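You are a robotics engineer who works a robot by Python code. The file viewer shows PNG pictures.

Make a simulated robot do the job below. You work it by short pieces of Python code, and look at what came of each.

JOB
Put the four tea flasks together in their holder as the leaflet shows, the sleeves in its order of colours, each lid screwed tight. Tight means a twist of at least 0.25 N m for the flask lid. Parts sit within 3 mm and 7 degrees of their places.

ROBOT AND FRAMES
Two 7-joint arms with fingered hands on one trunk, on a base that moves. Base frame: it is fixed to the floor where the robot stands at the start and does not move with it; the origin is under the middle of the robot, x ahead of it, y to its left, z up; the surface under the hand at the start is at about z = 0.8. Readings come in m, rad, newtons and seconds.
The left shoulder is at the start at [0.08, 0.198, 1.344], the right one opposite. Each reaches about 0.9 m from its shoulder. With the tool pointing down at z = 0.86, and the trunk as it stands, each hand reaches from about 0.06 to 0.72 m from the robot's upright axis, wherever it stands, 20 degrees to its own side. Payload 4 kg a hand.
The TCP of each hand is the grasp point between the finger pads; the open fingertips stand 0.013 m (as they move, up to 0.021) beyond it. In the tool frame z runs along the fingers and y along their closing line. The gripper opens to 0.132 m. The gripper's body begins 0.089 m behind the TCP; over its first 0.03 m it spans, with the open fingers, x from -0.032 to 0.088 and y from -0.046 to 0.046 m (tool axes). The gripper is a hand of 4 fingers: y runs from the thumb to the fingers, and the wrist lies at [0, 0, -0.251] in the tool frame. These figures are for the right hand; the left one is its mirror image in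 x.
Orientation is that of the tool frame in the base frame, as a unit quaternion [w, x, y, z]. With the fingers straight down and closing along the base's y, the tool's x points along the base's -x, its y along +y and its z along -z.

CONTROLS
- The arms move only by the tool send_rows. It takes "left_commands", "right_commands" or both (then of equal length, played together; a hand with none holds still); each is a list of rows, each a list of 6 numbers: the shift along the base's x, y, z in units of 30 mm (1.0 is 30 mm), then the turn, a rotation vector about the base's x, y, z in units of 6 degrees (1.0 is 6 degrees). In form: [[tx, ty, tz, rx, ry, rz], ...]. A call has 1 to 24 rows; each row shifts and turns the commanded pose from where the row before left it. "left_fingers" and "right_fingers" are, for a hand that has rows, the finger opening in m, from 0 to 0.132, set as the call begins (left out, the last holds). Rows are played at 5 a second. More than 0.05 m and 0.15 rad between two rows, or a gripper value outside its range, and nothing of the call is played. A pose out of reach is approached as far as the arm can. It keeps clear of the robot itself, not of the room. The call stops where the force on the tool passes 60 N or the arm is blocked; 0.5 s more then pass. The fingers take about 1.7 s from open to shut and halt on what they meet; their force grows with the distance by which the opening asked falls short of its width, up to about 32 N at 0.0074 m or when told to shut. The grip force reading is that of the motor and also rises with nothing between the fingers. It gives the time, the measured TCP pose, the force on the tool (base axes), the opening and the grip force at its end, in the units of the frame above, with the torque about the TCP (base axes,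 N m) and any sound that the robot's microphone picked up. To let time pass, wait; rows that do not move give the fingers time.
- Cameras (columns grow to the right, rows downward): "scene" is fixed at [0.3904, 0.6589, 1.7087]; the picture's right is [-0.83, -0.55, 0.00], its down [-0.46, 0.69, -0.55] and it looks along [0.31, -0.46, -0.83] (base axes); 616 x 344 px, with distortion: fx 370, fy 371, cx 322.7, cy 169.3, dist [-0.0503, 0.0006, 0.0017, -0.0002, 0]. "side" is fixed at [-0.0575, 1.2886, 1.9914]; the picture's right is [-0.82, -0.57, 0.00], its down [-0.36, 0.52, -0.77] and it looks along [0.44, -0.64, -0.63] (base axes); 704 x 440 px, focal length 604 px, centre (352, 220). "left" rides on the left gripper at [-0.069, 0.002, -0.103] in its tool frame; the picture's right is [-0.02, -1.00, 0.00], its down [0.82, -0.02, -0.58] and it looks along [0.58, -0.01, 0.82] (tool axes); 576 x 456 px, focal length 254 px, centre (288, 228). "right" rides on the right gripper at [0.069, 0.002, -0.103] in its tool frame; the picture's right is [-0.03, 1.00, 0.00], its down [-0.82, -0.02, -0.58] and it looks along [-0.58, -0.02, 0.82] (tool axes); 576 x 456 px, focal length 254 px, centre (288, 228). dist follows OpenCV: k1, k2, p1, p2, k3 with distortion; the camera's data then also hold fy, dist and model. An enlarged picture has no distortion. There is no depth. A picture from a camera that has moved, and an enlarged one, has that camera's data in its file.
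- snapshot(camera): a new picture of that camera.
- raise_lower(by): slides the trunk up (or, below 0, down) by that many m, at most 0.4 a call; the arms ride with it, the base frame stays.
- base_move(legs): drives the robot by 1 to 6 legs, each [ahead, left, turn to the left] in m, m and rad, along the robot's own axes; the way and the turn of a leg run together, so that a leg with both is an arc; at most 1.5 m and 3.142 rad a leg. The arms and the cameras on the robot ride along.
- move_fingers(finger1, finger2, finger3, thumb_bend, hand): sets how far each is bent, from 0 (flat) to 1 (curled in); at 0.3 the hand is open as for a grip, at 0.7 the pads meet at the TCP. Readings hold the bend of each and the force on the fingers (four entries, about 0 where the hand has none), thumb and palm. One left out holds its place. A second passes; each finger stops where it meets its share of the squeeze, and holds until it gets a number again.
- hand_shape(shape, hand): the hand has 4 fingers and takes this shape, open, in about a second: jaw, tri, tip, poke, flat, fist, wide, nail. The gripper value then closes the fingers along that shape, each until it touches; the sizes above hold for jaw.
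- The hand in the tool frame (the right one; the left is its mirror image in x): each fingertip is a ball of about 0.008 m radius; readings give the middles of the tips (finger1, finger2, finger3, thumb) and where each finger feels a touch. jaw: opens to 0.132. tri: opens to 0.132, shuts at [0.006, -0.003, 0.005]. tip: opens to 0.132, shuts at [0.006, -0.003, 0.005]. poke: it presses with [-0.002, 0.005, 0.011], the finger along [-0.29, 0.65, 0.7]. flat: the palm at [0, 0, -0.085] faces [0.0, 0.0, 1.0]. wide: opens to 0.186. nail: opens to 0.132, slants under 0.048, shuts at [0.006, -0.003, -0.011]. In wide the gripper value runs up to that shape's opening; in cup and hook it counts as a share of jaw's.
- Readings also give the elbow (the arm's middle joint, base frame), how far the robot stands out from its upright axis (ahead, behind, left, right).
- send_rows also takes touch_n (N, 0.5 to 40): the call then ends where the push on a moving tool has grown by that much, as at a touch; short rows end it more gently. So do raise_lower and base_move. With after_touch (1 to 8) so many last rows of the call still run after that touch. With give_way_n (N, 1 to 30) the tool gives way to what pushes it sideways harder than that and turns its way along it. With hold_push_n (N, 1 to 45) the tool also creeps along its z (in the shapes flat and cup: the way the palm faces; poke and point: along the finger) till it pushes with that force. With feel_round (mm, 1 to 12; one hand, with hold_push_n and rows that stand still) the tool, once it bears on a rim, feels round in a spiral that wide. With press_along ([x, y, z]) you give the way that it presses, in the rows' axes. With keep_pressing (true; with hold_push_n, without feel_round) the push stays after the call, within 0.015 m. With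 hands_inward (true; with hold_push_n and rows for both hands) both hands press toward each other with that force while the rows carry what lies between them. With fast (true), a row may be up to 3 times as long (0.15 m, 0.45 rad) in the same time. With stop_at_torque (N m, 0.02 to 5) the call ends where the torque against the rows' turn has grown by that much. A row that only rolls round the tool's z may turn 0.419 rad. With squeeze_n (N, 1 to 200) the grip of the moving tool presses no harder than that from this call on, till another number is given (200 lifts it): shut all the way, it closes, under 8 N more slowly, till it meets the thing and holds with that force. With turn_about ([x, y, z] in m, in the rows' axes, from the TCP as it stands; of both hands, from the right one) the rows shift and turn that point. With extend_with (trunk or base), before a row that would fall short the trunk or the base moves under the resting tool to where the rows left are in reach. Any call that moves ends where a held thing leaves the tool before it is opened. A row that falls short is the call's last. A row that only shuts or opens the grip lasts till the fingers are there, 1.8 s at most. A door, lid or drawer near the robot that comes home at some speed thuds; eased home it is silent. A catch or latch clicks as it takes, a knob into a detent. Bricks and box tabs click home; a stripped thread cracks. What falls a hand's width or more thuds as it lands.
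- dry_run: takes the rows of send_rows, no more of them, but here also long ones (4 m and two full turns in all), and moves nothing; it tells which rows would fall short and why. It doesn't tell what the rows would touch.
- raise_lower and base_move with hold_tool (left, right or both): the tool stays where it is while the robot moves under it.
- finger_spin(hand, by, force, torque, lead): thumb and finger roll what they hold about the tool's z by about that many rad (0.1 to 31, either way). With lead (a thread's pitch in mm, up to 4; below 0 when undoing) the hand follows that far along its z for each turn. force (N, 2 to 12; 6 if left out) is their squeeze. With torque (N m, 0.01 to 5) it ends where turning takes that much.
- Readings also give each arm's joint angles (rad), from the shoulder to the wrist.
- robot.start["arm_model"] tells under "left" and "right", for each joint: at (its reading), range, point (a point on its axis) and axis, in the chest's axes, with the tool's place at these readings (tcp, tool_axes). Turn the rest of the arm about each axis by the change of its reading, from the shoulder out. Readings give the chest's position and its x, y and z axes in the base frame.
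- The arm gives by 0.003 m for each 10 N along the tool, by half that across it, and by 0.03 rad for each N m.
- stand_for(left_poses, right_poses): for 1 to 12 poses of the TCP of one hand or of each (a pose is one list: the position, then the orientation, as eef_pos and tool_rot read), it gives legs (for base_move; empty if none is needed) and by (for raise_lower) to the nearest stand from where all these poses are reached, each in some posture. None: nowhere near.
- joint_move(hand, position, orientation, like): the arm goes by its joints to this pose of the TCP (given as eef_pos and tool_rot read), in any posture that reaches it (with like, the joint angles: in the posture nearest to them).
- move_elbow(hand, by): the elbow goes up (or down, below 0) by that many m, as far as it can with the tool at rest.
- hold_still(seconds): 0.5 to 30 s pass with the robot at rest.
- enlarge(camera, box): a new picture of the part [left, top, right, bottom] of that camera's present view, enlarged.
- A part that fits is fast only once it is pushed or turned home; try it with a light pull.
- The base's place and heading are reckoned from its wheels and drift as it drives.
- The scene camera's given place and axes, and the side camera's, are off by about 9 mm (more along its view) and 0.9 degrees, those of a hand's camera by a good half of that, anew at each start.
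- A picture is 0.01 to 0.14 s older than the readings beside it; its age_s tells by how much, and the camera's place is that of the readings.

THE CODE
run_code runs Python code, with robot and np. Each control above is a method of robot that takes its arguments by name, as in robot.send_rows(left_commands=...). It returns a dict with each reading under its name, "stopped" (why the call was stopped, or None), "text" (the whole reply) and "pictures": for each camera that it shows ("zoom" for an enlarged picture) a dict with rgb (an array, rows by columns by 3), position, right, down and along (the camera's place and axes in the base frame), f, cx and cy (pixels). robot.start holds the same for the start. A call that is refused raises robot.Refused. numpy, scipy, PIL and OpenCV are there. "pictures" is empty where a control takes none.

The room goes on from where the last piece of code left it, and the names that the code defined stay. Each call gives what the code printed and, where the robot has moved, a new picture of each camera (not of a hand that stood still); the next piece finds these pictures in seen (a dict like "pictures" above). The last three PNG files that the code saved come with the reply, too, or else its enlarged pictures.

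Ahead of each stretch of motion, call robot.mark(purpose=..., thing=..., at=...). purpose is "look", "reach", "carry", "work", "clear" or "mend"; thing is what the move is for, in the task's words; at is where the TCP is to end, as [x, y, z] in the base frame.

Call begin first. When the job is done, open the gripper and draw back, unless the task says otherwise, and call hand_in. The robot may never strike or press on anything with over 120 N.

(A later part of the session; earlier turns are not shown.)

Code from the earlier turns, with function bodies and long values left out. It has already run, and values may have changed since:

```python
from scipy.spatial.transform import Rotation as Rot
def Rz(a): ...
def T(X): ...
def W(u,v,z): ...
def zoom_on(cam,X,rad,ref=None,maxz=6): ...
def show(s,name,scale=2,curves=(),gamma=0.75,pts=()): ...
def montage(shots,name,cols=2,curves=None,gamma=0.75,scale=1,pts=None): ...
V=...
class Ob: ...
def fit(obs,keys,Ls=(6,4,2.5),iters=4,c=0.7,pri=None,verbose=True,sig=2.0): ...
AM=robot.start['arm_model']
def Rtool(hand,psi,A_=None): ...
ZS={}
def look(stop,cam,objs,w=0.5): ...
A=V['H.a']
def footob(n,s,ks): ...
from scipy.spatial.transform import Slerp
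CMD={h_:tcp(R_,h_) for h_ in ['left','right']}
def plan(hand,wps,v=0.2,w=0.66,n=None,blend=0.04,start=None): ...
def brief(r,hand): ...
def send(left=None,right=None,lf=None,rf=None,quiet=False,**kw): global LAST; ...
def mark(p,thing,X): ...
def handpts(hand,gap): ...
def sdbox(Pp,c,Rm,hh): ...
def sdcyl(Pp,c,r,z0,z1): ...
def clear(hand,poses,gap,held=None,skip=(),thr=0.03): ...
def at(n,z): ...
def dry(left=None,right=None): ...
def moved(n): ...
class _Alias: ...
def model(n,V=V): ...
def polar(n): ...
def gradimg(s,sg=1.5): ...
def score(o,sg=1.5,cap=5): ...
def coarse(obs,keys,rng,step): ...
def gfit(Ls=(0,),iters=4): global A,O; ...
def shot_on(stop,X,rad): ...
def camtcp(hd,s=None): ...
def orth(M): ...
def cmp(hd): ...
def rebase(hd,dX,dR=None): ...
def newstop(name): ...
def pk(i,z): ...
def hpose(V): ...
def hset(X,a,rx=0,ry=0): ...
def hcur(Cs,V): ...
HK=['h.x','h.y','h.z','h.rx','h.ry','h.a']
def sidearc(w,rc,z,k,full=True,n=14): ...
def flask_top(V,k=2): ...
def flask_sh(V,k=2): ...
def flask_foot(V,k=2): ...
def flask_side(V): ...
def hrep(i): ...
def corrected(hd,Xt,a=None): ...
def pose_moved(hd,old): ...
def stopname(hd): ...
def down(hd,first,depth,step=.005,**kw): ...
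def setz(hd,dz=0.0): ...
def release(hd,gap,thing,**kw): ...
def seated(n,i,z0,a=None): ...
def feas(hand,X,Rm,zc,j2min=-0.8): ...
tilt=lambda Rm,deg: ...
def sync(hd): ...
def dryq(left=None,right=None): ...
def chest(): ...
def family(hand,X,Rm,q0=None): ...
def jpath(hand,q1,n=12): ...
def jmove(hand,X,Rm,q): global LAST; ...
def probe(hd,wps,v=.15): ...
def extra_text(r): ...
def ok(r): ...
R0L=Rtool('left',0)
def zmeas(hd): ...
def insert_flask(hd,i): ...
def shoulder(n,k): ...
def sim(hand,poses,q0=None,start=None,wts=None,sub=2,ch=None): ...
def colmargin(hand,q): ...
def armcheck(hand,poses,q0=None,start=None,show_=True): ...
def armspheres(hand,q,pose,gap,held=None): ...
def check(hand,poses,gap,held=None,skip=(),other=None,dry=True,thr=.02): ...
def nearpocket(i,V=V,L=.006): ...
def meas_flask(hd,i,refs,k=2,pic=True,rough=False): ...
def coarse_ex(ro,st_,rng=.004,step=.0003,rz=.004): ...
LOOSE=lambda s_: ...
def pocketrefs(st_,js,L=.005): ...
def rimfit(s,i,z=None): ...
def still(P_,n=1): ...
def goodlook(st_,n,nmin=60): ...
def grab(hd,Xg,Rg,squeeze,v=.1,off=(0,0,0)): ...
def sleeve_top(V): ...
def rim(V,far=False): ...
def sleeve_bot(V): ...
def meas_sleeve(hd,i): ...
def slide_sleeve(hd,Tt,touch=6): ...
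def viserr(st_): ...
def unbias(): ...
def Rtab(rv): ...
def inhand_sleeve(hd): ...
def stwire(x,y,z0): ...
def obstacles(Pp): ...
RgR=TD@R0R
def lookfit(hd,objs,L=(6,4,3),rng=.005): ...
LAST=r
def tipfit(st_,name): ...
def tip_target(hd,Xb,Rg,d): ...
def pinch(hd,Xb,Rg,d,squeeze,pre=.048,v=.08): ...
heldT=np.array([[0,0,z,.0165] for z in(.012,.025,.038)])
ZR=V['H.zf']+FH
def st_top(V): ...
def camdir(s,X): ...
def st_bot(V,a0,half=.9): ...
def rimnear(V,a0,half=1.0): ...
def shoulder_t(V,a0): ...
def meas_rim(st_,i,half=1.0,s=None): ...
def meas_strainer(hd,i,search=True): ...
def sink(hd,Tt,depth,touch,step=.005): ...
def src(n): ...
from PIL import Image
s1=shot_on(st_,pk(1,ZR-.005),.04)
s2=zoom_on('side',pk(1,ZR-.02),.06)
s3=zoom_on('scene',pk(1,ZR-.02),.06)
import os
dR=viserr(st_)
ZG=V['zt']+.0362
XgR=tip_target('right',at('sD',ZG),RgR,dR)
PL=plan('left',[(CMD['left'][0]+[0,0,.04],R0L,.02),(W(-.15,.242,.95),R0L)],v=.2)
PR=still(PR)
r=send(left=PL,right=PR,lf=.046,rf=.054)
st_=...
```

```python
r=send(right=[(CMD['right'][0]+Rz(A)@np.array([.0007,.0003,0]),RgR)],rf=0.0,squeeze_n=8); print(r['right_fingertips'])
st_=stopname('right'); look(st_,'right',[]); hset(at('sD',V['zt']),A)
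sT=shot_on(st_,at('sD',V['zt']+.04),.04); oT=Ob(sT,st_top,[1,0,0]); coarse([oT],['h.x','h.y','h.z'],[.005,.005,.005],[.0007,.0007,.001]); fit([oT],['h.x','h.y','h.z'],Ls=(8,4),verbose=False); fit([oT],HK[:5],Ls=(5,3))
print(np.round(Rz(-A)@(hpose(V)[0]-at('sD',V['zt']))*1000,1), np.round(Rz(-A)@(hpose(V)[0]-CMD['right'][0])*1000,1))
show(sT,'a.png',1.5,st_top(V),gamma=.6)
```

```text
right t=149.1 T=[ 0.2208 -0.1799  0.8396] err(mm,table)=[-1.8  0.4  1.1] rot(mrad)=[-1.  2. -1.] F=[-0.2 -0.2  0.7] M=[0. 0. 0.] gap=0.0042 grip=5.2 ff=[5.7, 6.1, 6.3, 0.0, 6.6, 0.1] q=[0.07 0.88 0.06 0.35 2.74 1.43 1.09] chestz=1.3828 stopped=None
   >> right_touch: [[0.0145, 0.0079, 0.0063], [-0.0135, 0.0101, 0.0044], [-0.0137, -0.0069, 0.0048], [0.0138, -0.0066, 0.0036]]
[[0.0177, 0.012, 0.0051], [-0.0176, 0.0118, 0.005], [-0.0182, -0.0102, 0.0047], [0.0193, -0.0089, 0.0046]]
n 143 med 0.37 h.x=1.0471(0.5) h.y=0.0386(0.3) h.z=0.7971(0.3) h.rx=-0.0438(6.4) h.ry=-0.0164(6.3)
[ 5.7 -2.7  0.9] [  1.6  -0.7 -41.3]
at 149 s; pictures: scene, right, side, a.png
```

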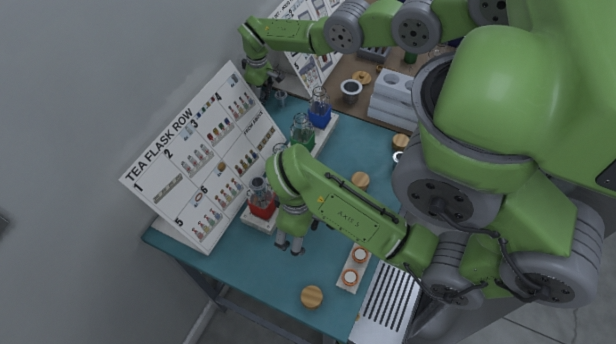

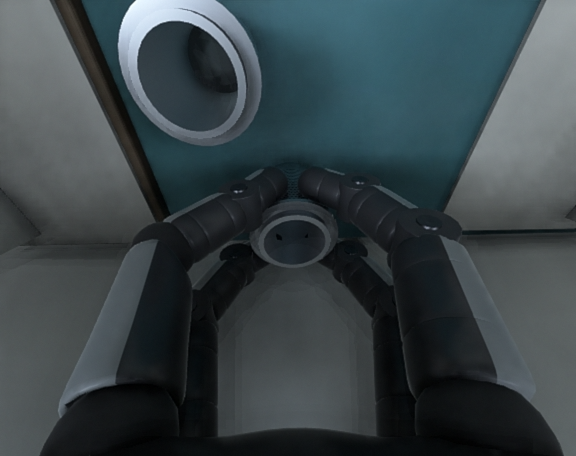

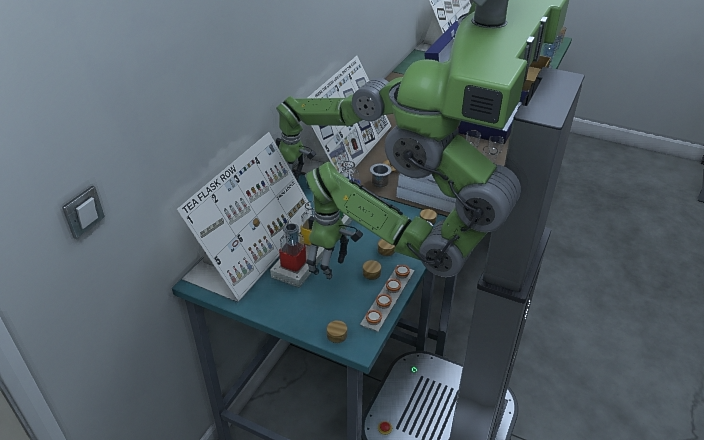

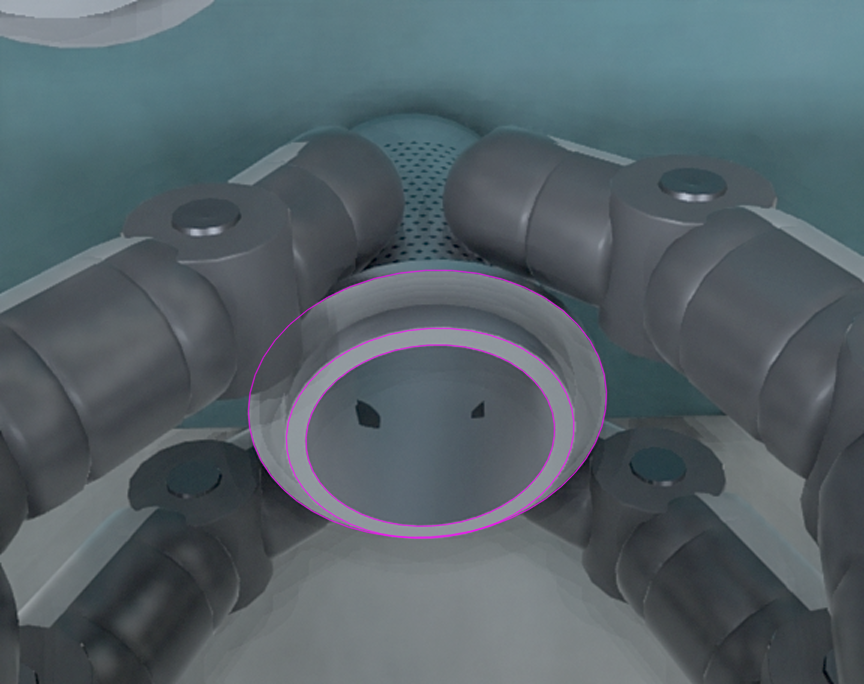

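```python
hd='right'; X,Rm=hpose(V); Xc=CMD[hd][0]; offS=Xc-X
hv=pk(4,ZR+.012)+offS+Rz(A)@np.array([.002,-.002,0])
P_=still(plan(hd,[(Xc+Rz(A)@np.array([-.012,.002,.085]),RgR,.05),(W(.08,-.174,1.025),RgR,.05),(hv+[0,0,.012],RgR,.012),(hv,RgR)],v=.2))
good=check(hd,P_,.005,held=heldT,skip=('sD',)); print(good)
if good:
    mark('carry','strainer',hv); old=CMD[hd]; r=send(right=P_); pose_moved(hd,old)
    Tt=meas_strainer(hd,4)
```

```text
clear right 11 rows {'wall': (0.0074, 1), 'table': (-0.0027, 1), 'sC': (0.016, 1), 'f4': (-0.0015, 11)}
arm right: column -0.000 (row 10, end -0.000) ikerr 0.1 limit j5 0.16 elbow z 1.16 q [ 0.09 -0.57  1.44  1.14  2.19  2.47  0.52]
   arm-arm 0.225 (row 2)
dry: every row is in reach
True
right t=152.3 T=[-0.0023 -0.171   1.0069] err(mm,table)=[-2.7  2.1 -0.2] rot(mrad)=[-1.  2. -3.] F=[0.6 1.  0.1] M=[-0.03 -0.01 -0.04] gap=0.0038 grip=5.3 ff=[8.8, 8.5, 7.8, 0.1, 8.2, 0.0] q=[ 0.09 -0.52  1.35  1.23  2.12  2.56  0.44] chestz=1.381 stopped=None
   >> right_touch: [[0.0136, 0.0083, 0.0049], [-0.0145, 0.0094, 0.0039], [-0.0137, -0.006, 0.0043], [0.0142, -0.007, 0.0026]]
rim [(61, np.float64(0.3)), (13, np.float64(0.67))] vs nominal [ 1.7 -0.7 -0.4] sd [0.34 0.09 0.8 ]
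top only [ 0.32 -0.51 11.03] [-0.082 -0.031]
strainer [(143, np.float64(0.44)), (21, np.float64(0.2))] bottom vs rim [ 0.15 -0.53 11.11] tilt [-0.083 -0.029]
at 152 s; pictures: scene, right, side, a.png
```

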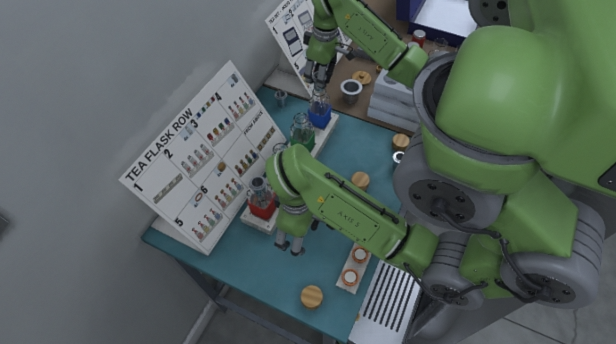

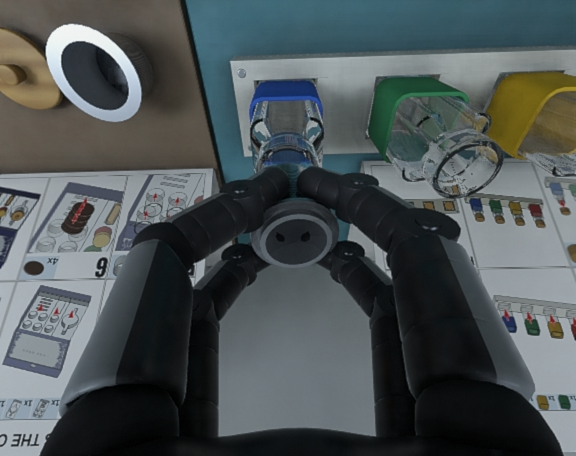

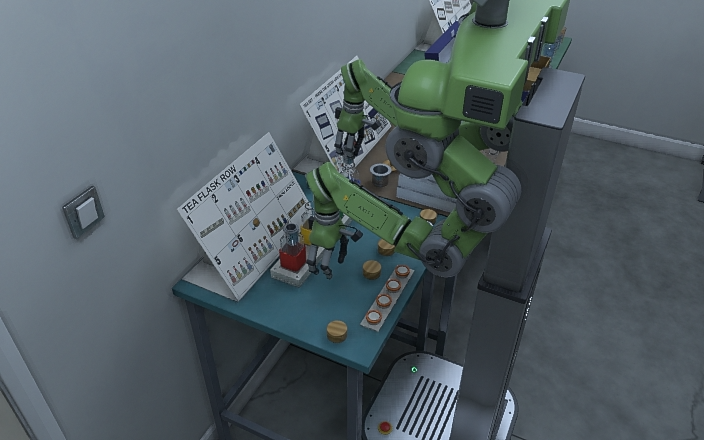

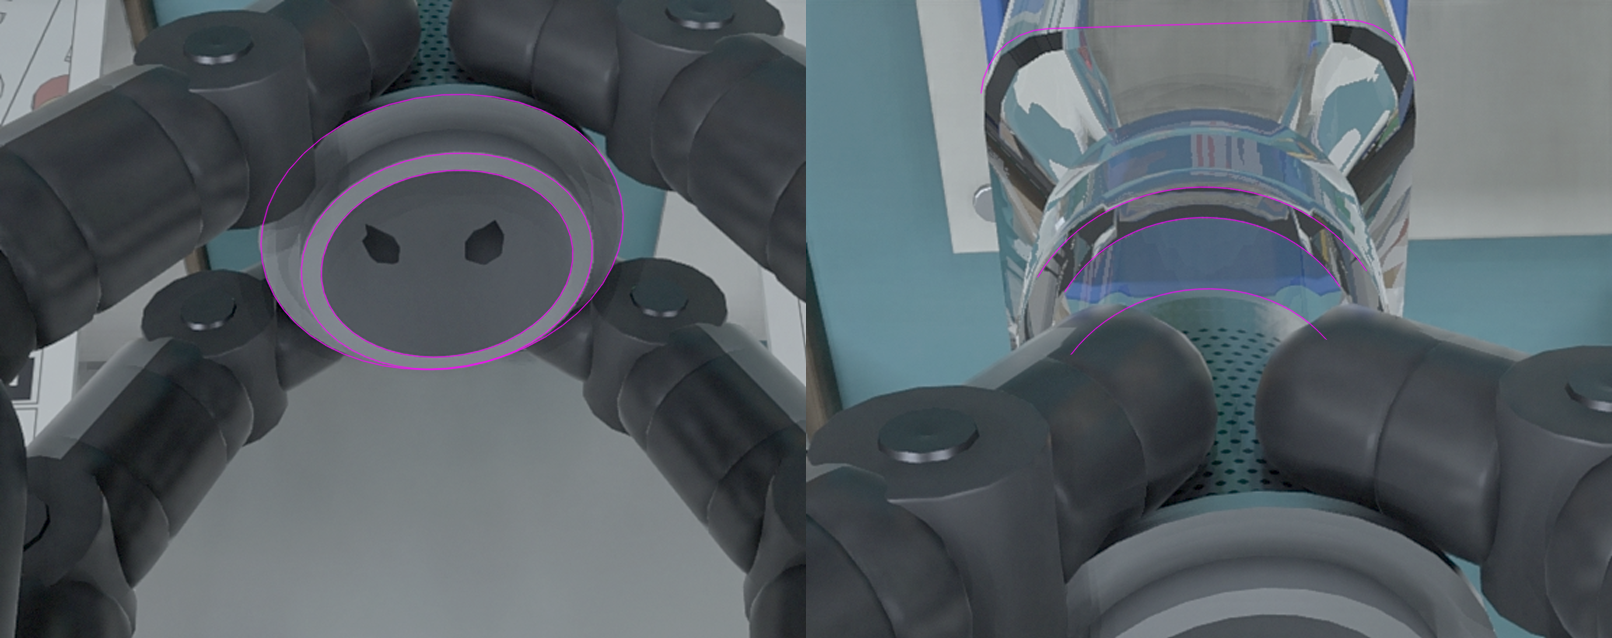

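```python
tg=corrected(hd,np.r_[Tt[:2],V['h.z']-.0005],a=V['h.a'])
PP=[tg,(tg[0]-[0,0,.02],tg[1]),(tg[0]-[0,0,.04],tg[1])]
print(colmargin('right',np.array(LAST['right_joint angles'])))
print(check(hd,PP,.005,skip=('sD',)))
for f in (.5,0):
    Rr=Rot.from_rotvec(f*Rot.from_matrix(tg[1]@CMD[hd][1].T).as_rotvec()).as_matrix()@CMD[hd][1]
    armcheck(hd,[(p[0],Rr) for p in PP])
print(AM['right']['range'])
```

```text
0.0059738770555689165
clear right 3 rows {'f4': (-0.0098, 3)}
arm right: column 0.013 (row 1, end 0.019) ikerr 0.1 limit j6 0.25 elbow z 1.13 q [ 0.16 -0.44  1.19  1.23  2.27  2.48  0.49]
   arm-arm 0.225 (row 1)
dry: every row is in reach
True
arm right: column 0.011 (row 1, end 0.016) ikerr 0.1 limit j6 0.28 elbow z 1.13 q [ 0.13 -0.46  1.18  1.25  2.25  2.45  0.52]
arm right: column 0.009 (row 1, end 0.014) ikerr 0.1 limit j6 0.30 elbow z 1.13 q [ 0.1  -0.47  1.17  1.28  2.22  2.42  0.55]
[[-1.8675, 1.8675], [-1.15192, 2.16421], [-0.45379, 1.65806], [0.03491, 2.56563], [-2.86234, 2.86234], [-2.86234, 2.86234], [-3.00197, 3.00197]]
at 152 s; pictures: scene, side
```

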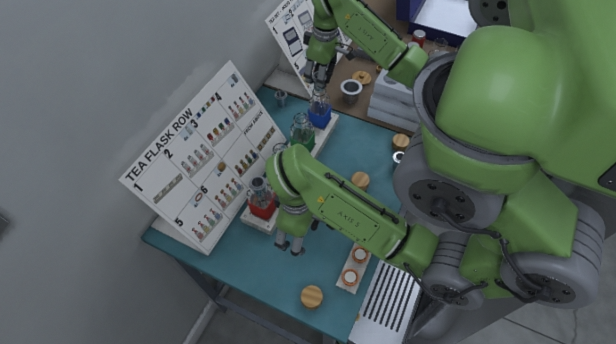

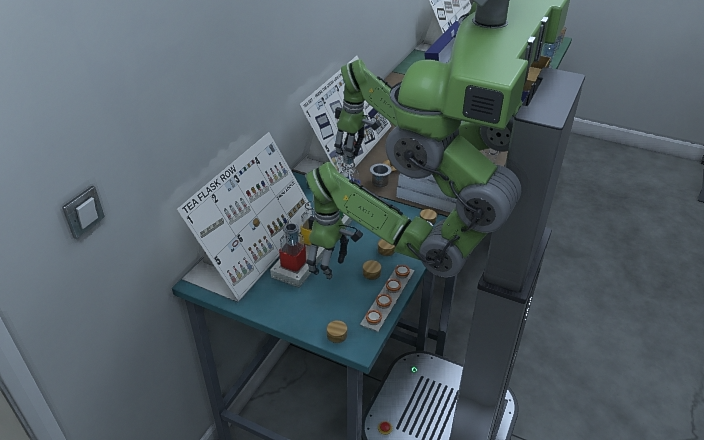

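```python
mark('carry','strainer',tg[0]-[0,0,.035]); r=sink(hd,Tt,.026,2.5)
```

```text
right t=154.8 T=[ 0.0017 -0.1767  0.9741] err(mm,table)=[ 0.2 -0.7  4.7] rot(mrad)=[-9.  3.  1.] F=[ 0.4  0.4 -0.3] M=[ 0.03 -0.    0.01] gap=0.0043 grip=7.3 ff=[10.0, 10.0, 9.6, 0.0, 10.9, 0.0] q=[ 0.16 -0.46  1.23  1.21  2.26  2.48  0.48] chestz=1.3833 stopped=stopped in row 9 (right hand): the force on the tool changed by as much as was asked; the commanded pose now lies on the row's line, as far along as the tool got
   >> right_touch: [[0.0142, 0.0065, 0.0048], [-0.0139, 0.0091, 0.0043], [-0.0141, -0.0055, 0.0047], [0.0139, -0.007, 0.0032]] | stopped in row 9 (right hand): the force on the tool changed by as much as was asked; the commanded pose now lies on the row's line, as far along as the tool got
bottom below rim (mm) 21.1
at 155 s; pictures: scene, right, side
```

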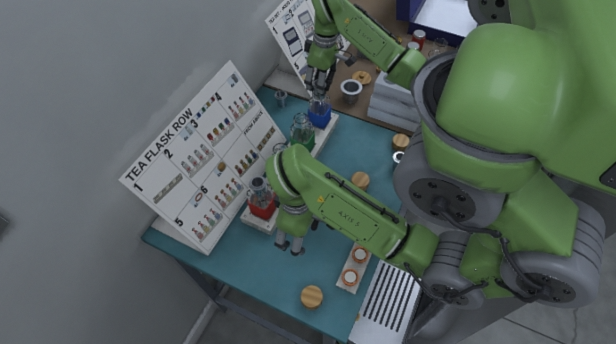

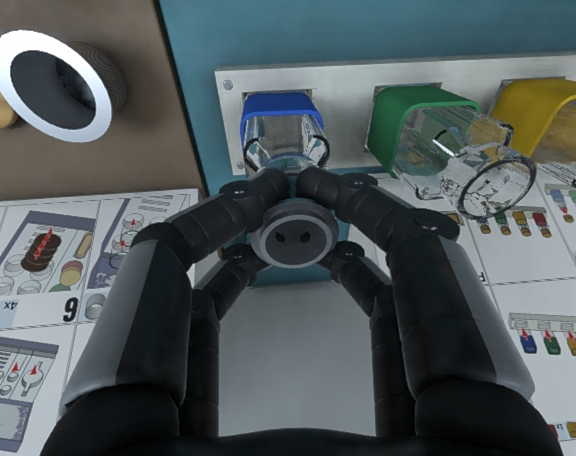

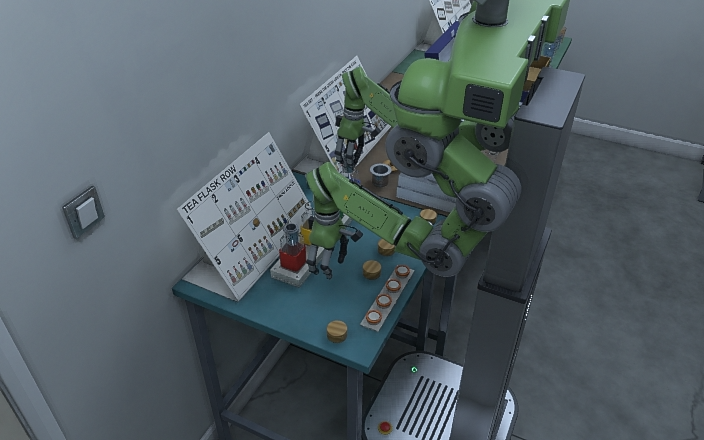

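```python
r=release('right',0.054,'strainer'); brief(r,'right')
def chk_strainer(hd,i):
    st_=stopname(hd); look(st_,hd,[]); s1=shot_on(st_,pk(i,ZR-.005),.04); X0=pk(i,ZR-.0452); hset(X0,A)
    oT=Ob(s1,st_top,[1,0,0]); coarse([oT],['h.x','h.y','h.z'],[.006,.006,.008],[.0007,.0007,.001]); fit([oT],['h.x','h.y','h.z'],Ls=(8,4,3),verbose=False); fit([oT],HK[:5],Ls=(3,))
    print('vs nominal',np.round(Rz(-A)@(hpose(V)[0]-X0)*1000,1))
    s3=zoom_on('scene',pk(i,ZR-.02),.06); montage([s1,s3],'a.png',2,[st_top(V),[]],scale=1.2,gamma=.6)
chk_strainer('right',4); seated('sD',4,ZR-.0452)
for psi in (0,-30,-45,-60,-75,-90,45):
    Rg=Rtool('right',np.radians(psi)); Xg=tip_target('right',at('sC',ZG),Rg,[0,0,0]); print(psi)
    P_=plan('right',[(CMD['right'][0]+[0,0,.035],CMD['right'][1],.02),(W(.1,-.185,.99),Rg,.04),(Xg+[0,0,.06],Rg,.02),(Xg,Rg)])
    clear('right',P_,.054,thr=.025); armcheck('right',P_)
```

```text
right t=156.2 T=[ 0.0014 -0.1767  0.9743] err(mm,table)=[-0.1 -0.7 -0.6] rot(mrad)=[-7.  3.  1.] F=[-0.3 -0.3  0. ] M=[ 0.02 -0.   -0.02] gap=0.0547 grip=0.1 ff=[0.1, 0.0, 0.0, 0.0, 0.0, 0.0] q=[ 0.16 -0.46  1.23  1.21  2.26  2.48  0.48] chestz=1.3833 stopped=None
n 146 med 0.36 h.x=0.8253(0.5) h.y=0.0120(0.4) h.z=0.9092(0.3) h.rx=-0.0002(7.4) h.ry=0.0038(7.1)
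vs nominal [ 1.  -2.3  0.6]
0
clear right 9 rows {'f4': (0.0147, 1), 'sD': (0.0121, 1), 'leaflet2': (-0.0002, 8), 'sC': (0.0104, 9), 'table': (0.0224, 9)}
arm right: column 0.015 (row 1, end 0.172) ikerr 0.2 limit j5 0.27 elbow z 1.15 q [0.12 0.52 0.35 0.6  2.59 1.77 0.9 ]
-30
clear right 11 rows {'f4': (0.0146, 1), 'sD': (0.012, 1), 'leaflet2': (-0.0028, 9), 'sC': (0.0104, 11), 'table': (0.0224, 11)}
arm right: column 0.015 (row 1, end 0.176) ikerr 0.2 limit j6 0.27 elbow z 1.15 q [0.12 0.54 0.27 0.68 2.58 1.8  1.41]
-45
clear right 13 rows {'f4': (0.0146, 1), 'sD': (0.0121, 1), 'leaflet2': (0.0008, 12), 'sC': (0.0104, 13), 'table': (0.0224, 13)}
arm right: column 0.015 (row 1, end 0.178) ikerr 0.2 limit j6 0.26 elbow z 1.15 q [0.12 0.55 0.23 0.72 2.57 1.82 1.66]
-60
clear right 15 rows {'f4': (0.0147, 1), 'sD': (0.0121, 1), 'leaflet2': (0.0077, 15), 'sC': (0.0104, 15), 'table': (0.0224, 15)}
arm right: column 0.015 (row 1, end 0.180) ikerr 0.2 limit j6 0.24 elbow z 1.14 q [0.12 0.57 0.19 0.76 2.56 1.83 1.92]
-75
clear right 17 rows {'f4': (0.0147, 1), 'sD': (0.0121, 1), 'leaflet2': (0.009, 17), 'sC': (0.0104, 17), 'table': (0.0224, 17)}
arm right: column 0.015 (row 1, end 0.182) ikerr 0.2 limit j6 0.22 elbow z 1.14 q [0.12 0.59 0.14 0.8  2.56 1.84 2.17]
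-90
clear right 19 rows {'f4': (0.0147, 1), 'sD': (0.0122, 1), 'leaflet2': (0.0081, 19), 'sC': (0.0104, 19), 'table': (0.0224, 19)}
arm right: column 0.015 (row 1, end 0.185) ikerr 0.2 limit j6 0.19 elbow z 1.14 q [0.12 0.61 0.09 0.83 2.55 1.85 2.43]
45
clear right 13 rows {'f4': (0.0147, 1), 'sD': (0.0121, 1), 'leaflet2': (0.0038, 11), 'sC': (0.0104, 13), 'table': (0.0224, 13)}
arm right: column 0.015 (row 1, end 0.170) ikerr 0.2 limit j5 0.25 elbow z 1.15 q [0.12 0.5  0.45 0.49 2.61 1.73 0.13]
at 156 s; pictures: scene, right, side, a.png
```

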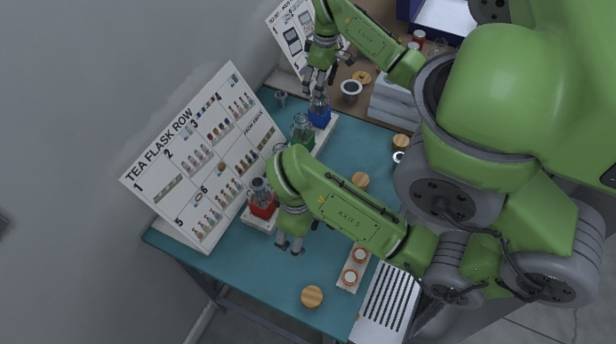

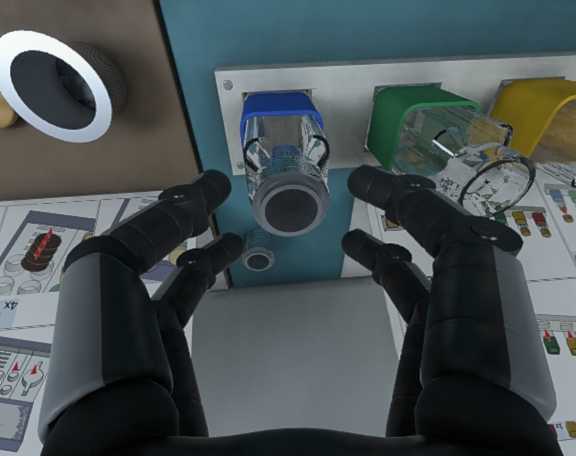

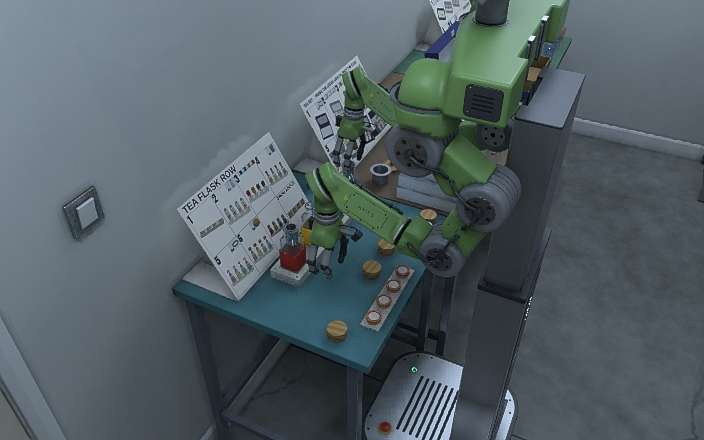

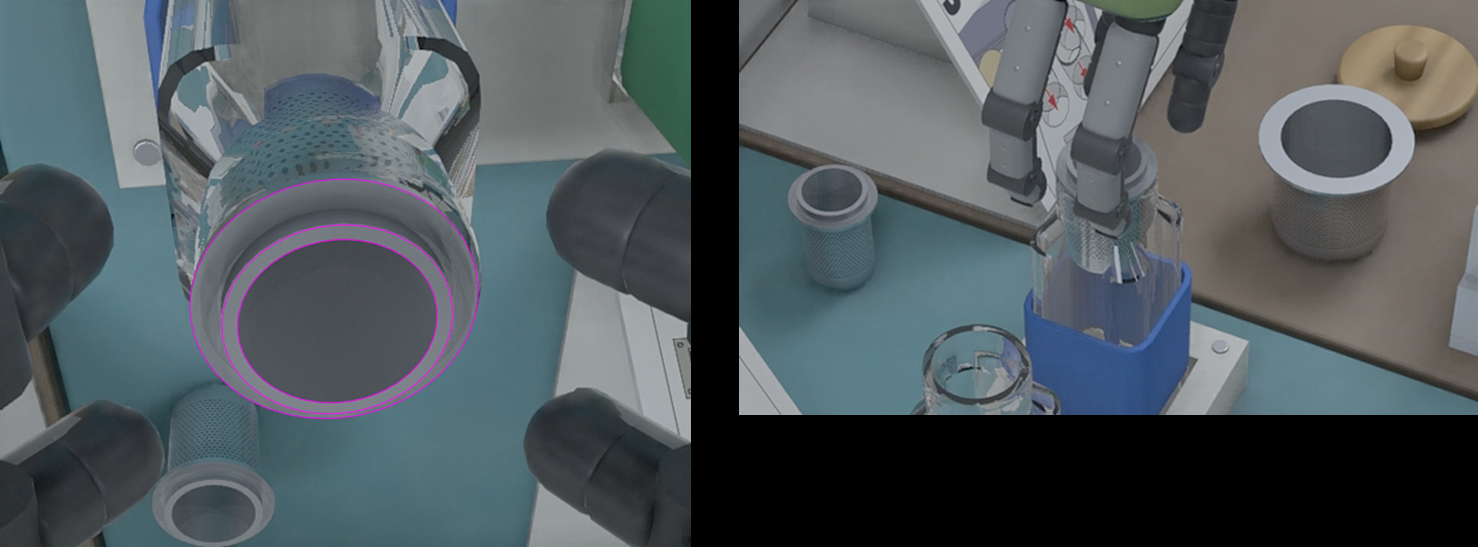

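```python
for psi,tl in ((0,-8),(0,-12),(-60,-3),(-60,-5),(-75,-3),(-80,-4)):
    Rg=Rtab([np.radians(tl),0,0])@Rtool('right',np.radians(psi)); Xg=tip_target('right',at('sC',ZG),Rg,[0,0,0]); print(psi,tl)
    P_=plan('right',[(CMD['right'][0]+[0,0,.035],CMD['right'][1],.02),(Xg-Rg[:,2]*.11+Rz(A)@[-.03,0,0],Rg,.05),(Xg-Rg[:,2]*.05,Rg,.02),(Xg,Rg)])
    clear('right',P_,.054,thr=.025); armcheck('right',P_)
```

```text
0 -8
clear right 9 rows {'f4': (0.0145, 1), 'sD': (0.0119, 1), 'leaflet2': (0.0075, 9), 'sC': (0.0094, 9), 'table': (0.0177, 9)}
arm right: column 0.015 (row 1, end 0.170) ikerr 0.2 limit j6 0.31 elbow z 1.15 q [0.06 0.5  0.37 0.6  2.46 1.76 0.98]
0 -12
clear right 9 rows {'f4': (0.0146, 1), 'sD': (0.012, 1), 'leaflet2': (0.011, 9), 'sC': (0.0087, 9), 'table': (0.0154, 9)}
arm right: column 0.015 (row 1, end 0.170) ikerr 0.2 limit j6 0.31 elbow z 1.15 q [0.02 0.5  0.37 0.59 2.39 1.76 1.03]
-60 -3
clear right 14 rows {'f4': (0.0147, 1), 'sD': (0.0121, 1), 'leaflet2': (0.0102, 14), 'sC': (0.0101, 14), 'table': (0.0207, 14)}
arm right: column 0.015 (row 1, end 0.177) ikerr 0.2 limit j6 0.28 elbow z 1.14 q [0.1  0.55 0.23 0.73 2.52 1.82 1.95]
-60 -5
clear right 14 rows {'f4': (0.0147, 1), 'sD': (0.0121, 1), 'leaflet2': (0.012, 14), 'sC': (0.0099, 14), 'table': (0.0196, 14)}
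arm right: column 0.015 (row 1, end 0.176) ikerr 0.2 limit j6 0.29 elbow z 1.14 q [0.08 0.54 0.23 0.73 2.48 1.82 1.97]
-75 -3
clear right 16 rows {'f4': (0.0133, 7), 'sD': (0.0121, 1), 'leaflet2': (0.0152, 16), 'sC': (0.0102, 16), 'table': (0.021, 16)}
arm right: column 0.015 (row 1, end 0.179) ikerr 0.2 limit j6 0.28 elbow z 1.14 q [0.1  0.56 0.19 0.76 2.51 1.83 2.21]
-80 -4
clear right 16 rows {'f4': (0.0114, 7), 'sD': (0.0105, 7), 'leaflet2': (0.0166, 16), 'sC': (0.0101, 16), 'leaflet': (0.0241, 16), 'table': (0.0208, 16)}
arm right: column 0.015 (row 1, end 0.179) ikerr 0.2 limit j6 0.28 elbow z 1.14 q [0.09 0.56 0.18 0.78 2.49 1.83 2.3 ]
at 156 s; pictures: none, as the robot has not moved
```

```python
RgR=Rtab([np.radians(-3),0,0])@Rtool('right',np.radians(-70)); Xg=tip_target('right',at('sC',ZG),RgR,[-3,1,0])
Rmid=Slerp([0,1],Rot.from_matrix([CMD['right'][1],RgR]))(.75).as_matrix()
P_=still(plan('right',[(CMD['right'][0]+[0,0,.03],CMD['right'][1],.02),(Xg-RgR[:,2]*.13+Rz(A)@[-.025,.008,0],Rmid,.05),(Xg-RgR[:,2]*.045,RgR)],w=.72))
good=check('right',P_,.054); print(good)
if good:
    mark('reach','strainer',Xg); r=send(right=P_)
    st_=lookfit('right',['sC']); dR=viserr(st_); show(ZS[st_,'sC'],'a.png',1.2,model('sC'),gamma=.6)
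```

```text
clear right 12 rows {'f4': (0.0147, 1), 'sD': (0.012, 1), 'leaflet2': (0.02, 12)}
arm right: column 0.016 (row 1, end 0.170) ikerr 0.2 limit j6 0.29 elbow z 1.15 q [0.1  0.5  0.33 0.81 2.42 2.01 2.03]
   arm-arm 0.225 (row 8)
dry: every row is in reach
True
right t=158.8 T=[ 0.158  -0.2043  0.8844] err(mm,table)=[-0.5  0.4 -0.2] rot(mrad)=[ 5.  5. -3.] F=[ 1.4 -0.2  0.2] M=[ 0.04  0.   -0.03] gap=0.0547 grip=0.1 ff=[0.1, 0.0, 0.1, 0.1, 0.0, 0.0] q=[0.1  0.5  0.32 0.83 2.42 2.03 2.01] chestz=1.3846 stopped=None
r48 {'sC': (98, 0.07)} extra(table) [0.4 4.7 1.4] [ 0.1 -0.   0. ]
   seen err [-2.6  4.7  0.7]
at 159 s; pictures: scene, right, side, a.png
```

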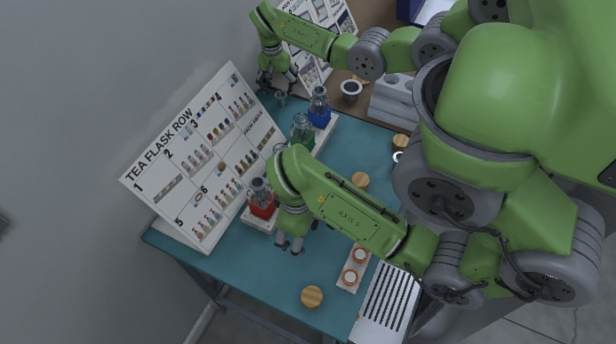

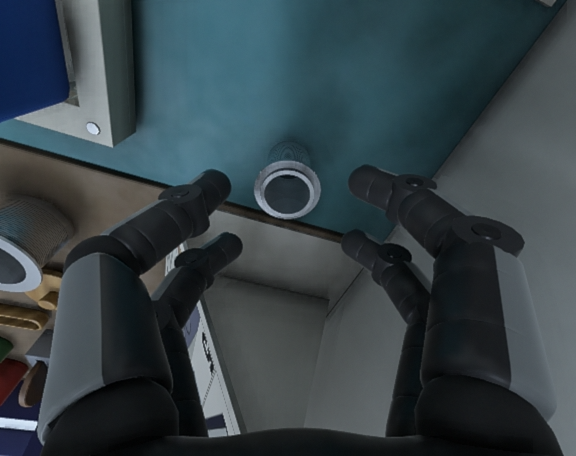

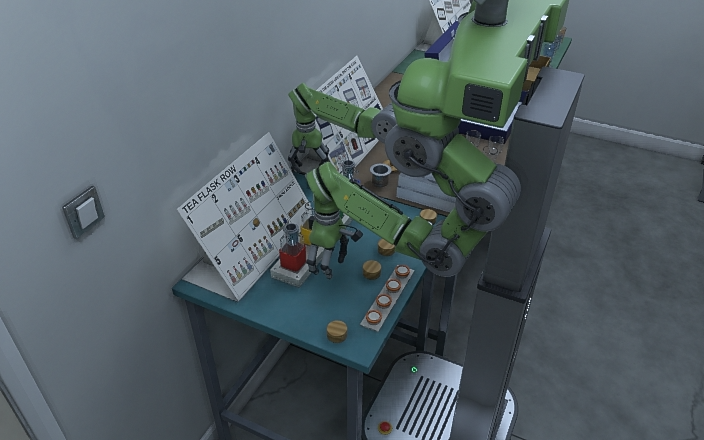

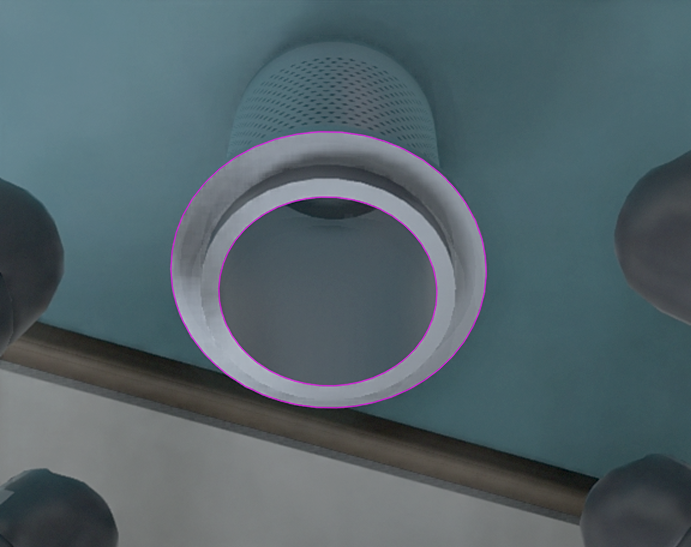

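```python
hd='right'; r=pinch(hd,at('sC',ZG),RgR,dR,7,pre=.054)
def held_strainer(hd,n):
    st_=stopname(hd); look(st_,hd,[]); hset(at(n,V['zt']),A)
    sT=shot_on(st_,at(n,V['zt']+.04),.04); oT=Ob(sT,st_top,[1,0,0]); coarse([oT],['h.x','h.y','h.z'],[.006,.006,.005],[.0007,.0007,.001]); fit([oT],['h.x','h.y','h.z'],Ls=(8,4),verbose=False); fit([oT],HK[:5],Ls=(5,3))
    print(np.round(Rz(-A)@(hpose(V)[0]-at(n,V['zt']))*1000,1), np.round(Rz(-A)@(hpose(V)[0]-CMD[hd][0])*1000,1)); show(sT,'a.png',1.2,st_top(V),gamma=.6)
held_strainer(hd,'sC')
```

```text
clear right 5 rows {'sC': (0.0083, 3), 'leaflet2': (0.0116, 5)}
right t=160.2 T=[ 0.1571 -0.2099  0.8365] err(mm,table)=[-1.   0.8 -2.4] rot(mrad)=[5. 2. 3.] F=[-0.3 -0.5  0.5] M=[-0.03 -0.02 -0.01] gap=0.0547 grip=0.1 ff=[0.1, 0.0, 0.1, 0.0, 0.0, 0.0] q=[0.11 0.57 0.18 0.75 2.52 1.82 2.11] chestz=1.3845 stopped=None
right t=162.5 T=[ 0.1568 -0.2099  0.8364] err(mm,table)=[-1.3  0.8 -2.5] rot(mrad)=[5. 2. 3.] F=[-0.6 -0.1  0.2] M=[ 0.   -0.04  0.  ] gap=0.011 grip=6.0 ff=[4.0, 2.6, 3.0, 0.0, 2.4, 0.0] q=[0.11 0.57 0.18 0.75 2.52 1.82 2.11] chestz=1.3845 stopped=None
   >> right_touch: [[0.0141, 0.0106, 0.0051], [-0.0137, 0.0101, 0.0036], [-0.0141, -0.0044, 0.0044], [0.0139, -0.0078, 0.0048]]
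[[0.0187, 0.0139, 0.0049], [-0.0177, 0.0118, 0.004], [-0.0179, -0.0085, 0.004], [0.0189, -0.0122, 0.0033]]
n 146 med 0.27 h.x=0.9846(0.4) h.y=-0.0006(0.5) h.z=0.7947(0.3) h.rx=-0.0011(6.7) h.ry=0.0065(6.4)
[ 0.6 -4.2 -1.5] [ -1.4   0.3 -44.2]
at 163 s; pictures: scene, right, side, a.png
```

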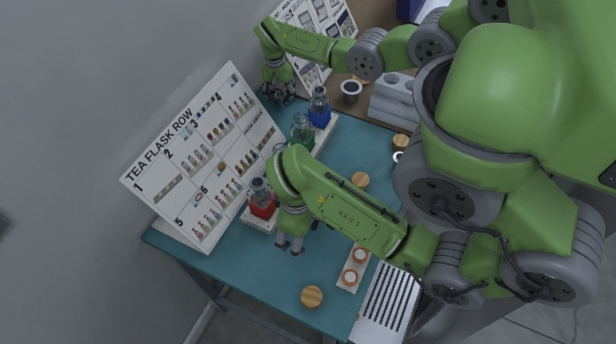

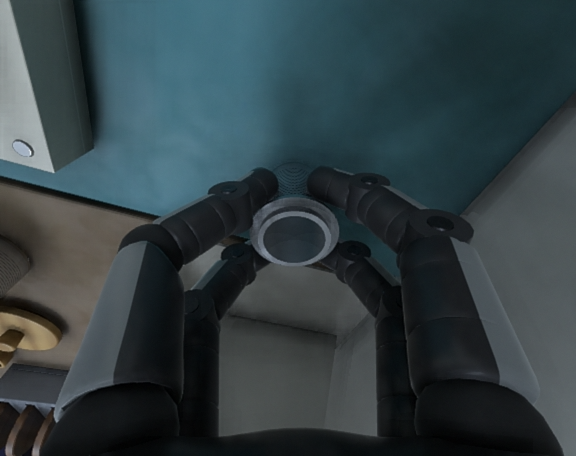

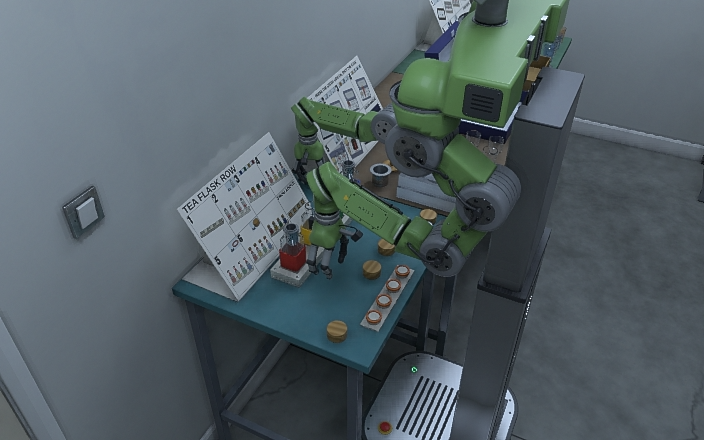

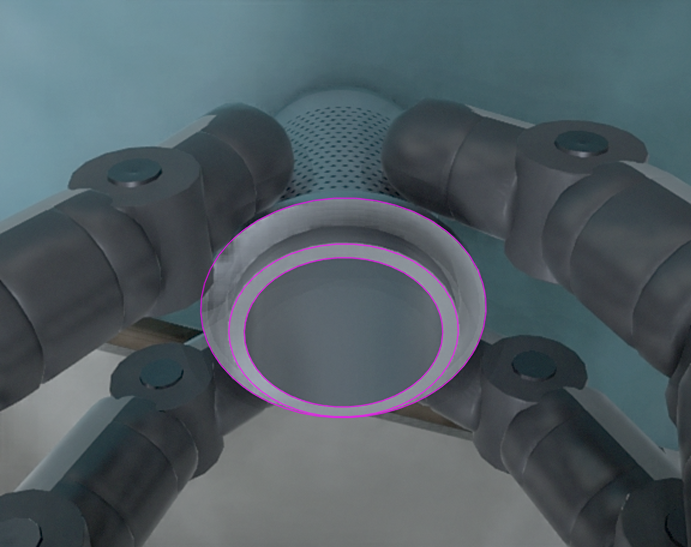

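```python
X,Rm=hpose(V); Xc,Rc=CMD[hd]; D=Rz(np.radians(70)); offS=D@(Xc-X); R1=D@Rc
hv=pk(3,ZR+.012)+offS+Rz(A)@np.array([.002,-.002,0])
P_=still(plan(hd,[(Xc+Rz(A)@np.array([-.01,.015,.075]),Rz(np.radians(12))@Rc,.05),(W(.075,-.125,1.025),Rz(np.radians(48))@Rc,.05),(hv+[0,0,.012],R1,.012),(hv,R1)],v=.2,w=.72))
good=check(hd,P_,.01,held=heldT,skip=('sC','table')); print(good)
if good:
    mark('carry','strainer',hv); old=CMD[hd]; r=send(right=P_); pose_moved(hd,old)
    Tt=meas_strainer(hd,3)
```

```text
clear right 13 rows {'leaflet2': (0.014, 1), 'f3': (0.0012, 12)}
arm right: column 0.037 (row 10, end 0.041) ikerr 0.2 limit j6 0.15 elbow z 1.14 q [-0.23 -0.4   1.29  1.15  1.98  2.68  0.66]
   arm-arm 0.213 (row 12)
dry: every row is in reach
True
right t=165.8 T=[ 0.0029 -0.0579  1.0112] err(mm,table)=[0.1 0.1 1.2] rot(mrad)=[-6.  5.  1.] F=[-0.1 -0.3  0.3] M=[-0.02 -0.03  0.01] gap=0.0083 grip=7.1 ff=[8.1, 5.5, 8.2, 0.1, 5.7, 0.1] q=[-0.23 -0.41  1.3   1.16  1.95  2.7   0.63] chestz=1.3835 stopped=None
   >> right_touch: [[0.0142, 0.0099, 0.0035], [-0.0131, 0.0093, 0.0037], [-0.0132, -0.0042, 0.0041], [0.0141, -0.008, 0.0023]]
rim [(59, np.float64(0.32)), (19, np.float64(0.72))] vs nominal [ 3.9 -1.5 -0.1] sd [0.3  0.1  0.82]
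top only [-0.03  1.43 16.6 ] [-0.055 -0.024]
strainer [(144, np.float64(0.37)), (18, np.float64(0.11))] bottom vs rim [ 0.12  1.4  16.54] tilt [-0.056 -0.026]
at 166 s; pictures: scene, right, side, a.png
```

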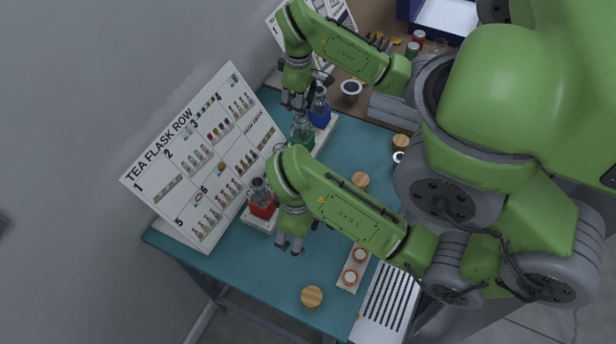

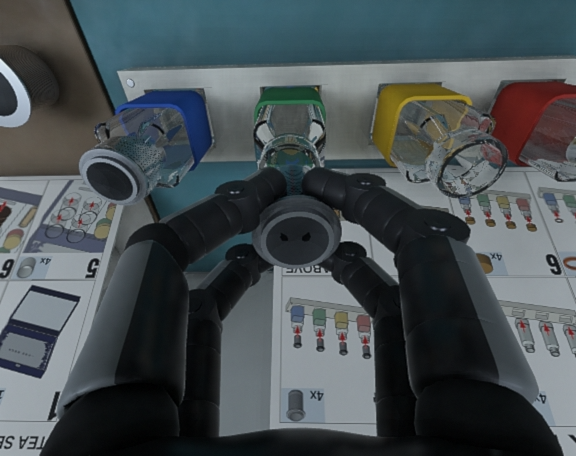

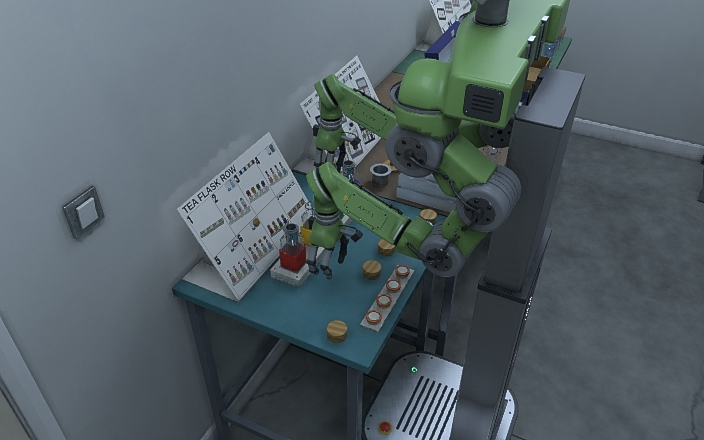

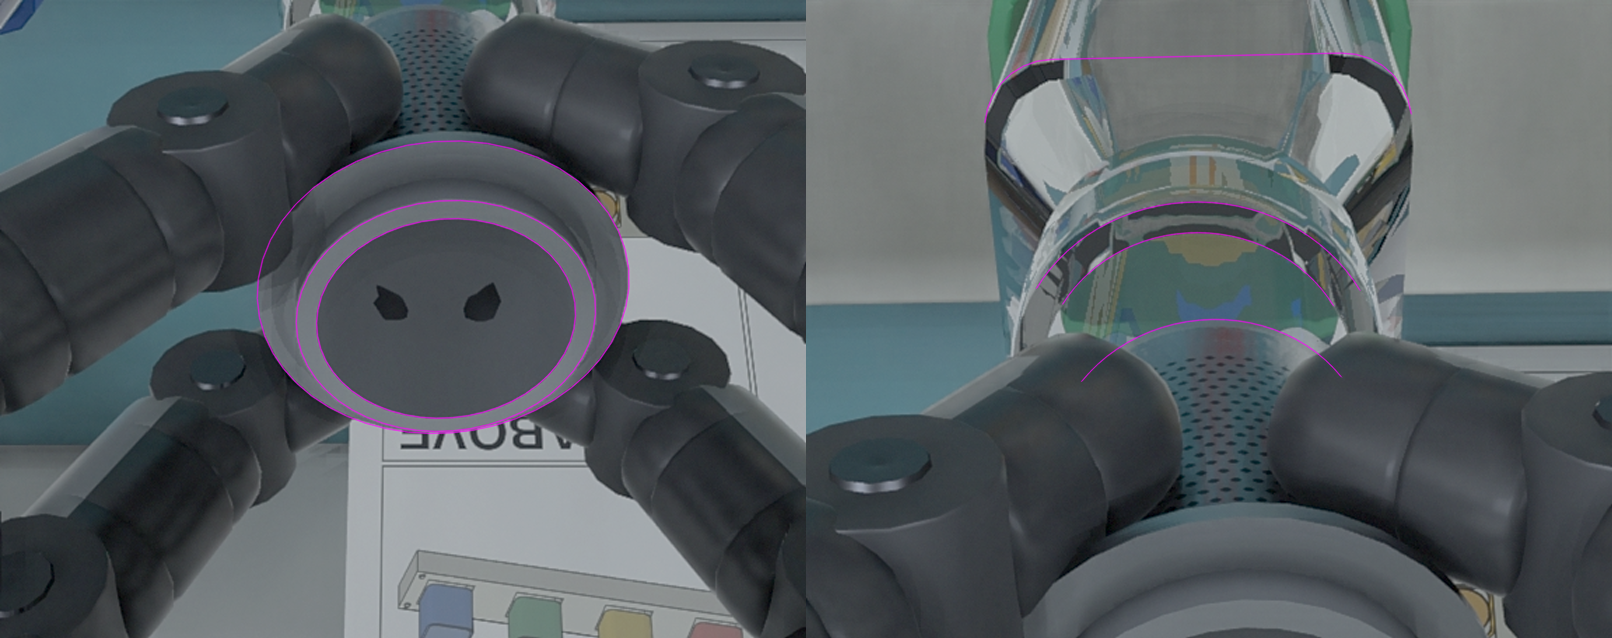

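```python
def put_strainer(hd,Tt,i,n):
    tg=corrected(hd,np.r_[Tt[:2],V['h.z']-.0005],a=V['h.a']); h0=V['h.z']-V['t.z']
    if not check(hd,[tg,(tg[0]-[0,0,.02],tg[1]),(tg[0]-[0,0,h0+.025],tg[1])],.005,skip=(n,)): print('BAD'); return
    z0=zmeas(hd); mark('carry','strainer',tg[0]-[0,0,h0+.022]); r=sink(hd,Tt,.023,2.5); dep=(z0-zmeas(hd))-h0
    if dep>.014:
        r=release(hd,0.054,'strainer'); chk_strainer(hd,i); seated(n,i,ZR-.0452)
put_strainer('right',Tt,3,'sC')
```

```text
clear right 3 rows {'f3': (-0.0082, 3)}
arm right: column 0.033 (row 2, end 0.037) ikerr 0.2 limit j6 0.14 elbow z 1.13 q [-0.18 -0.33  1.07  1.25  2.13  2.58  0.72]
   arm-arm 0.221 (row 3)
dry: every row is in reach
right t=168.4 T=[ 0.0024 -0.0608  0.9731] err(mm,table)=[-1.3  0.8  3.3] rot(mrad)=[0. 2. 2.] F=[-0.  -0.7  0. ] M=[-0.02 -0.01 -0.01] gap=0.009 grip=7.1 ff=[8.0, 5.9, 8.4, 0.0, 6.5, 0.0] q=[-0.18 -0.36  1.12  1.23  2.14  2.56  0.73] chestz=1.3867 stopped=stopped in row 9 (right hand): the force on the tool changed by as much as was asked; the commanded pose now lies on the row's line, as far along as the tool got
   >> right_touch: [[0.014, 0.0104, 0.0045], [-0.0126, 0.0092, 0.0029], [-0.0142, -0.0034, 0.0046], [0.0136, -0.0088, 0.0021]] | stopped in row 9 (right hand): the force on the tool changed by as much as was asked; the commanded pose now lies on the row's line, as far along as the tool got
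bottom below rim (mm) 21.4
n 145 med 0.52 h.x=0.8073(0.6) h.y=0.1268(0.4) h.z=0.9090(0.4) h.rx=-0.0018(8.1) h.ry=0.0027(7.9)
vs nominal [ 0.5 -0.6  0.4]
at 170 s; pictures: scene, right, side, a.png
```

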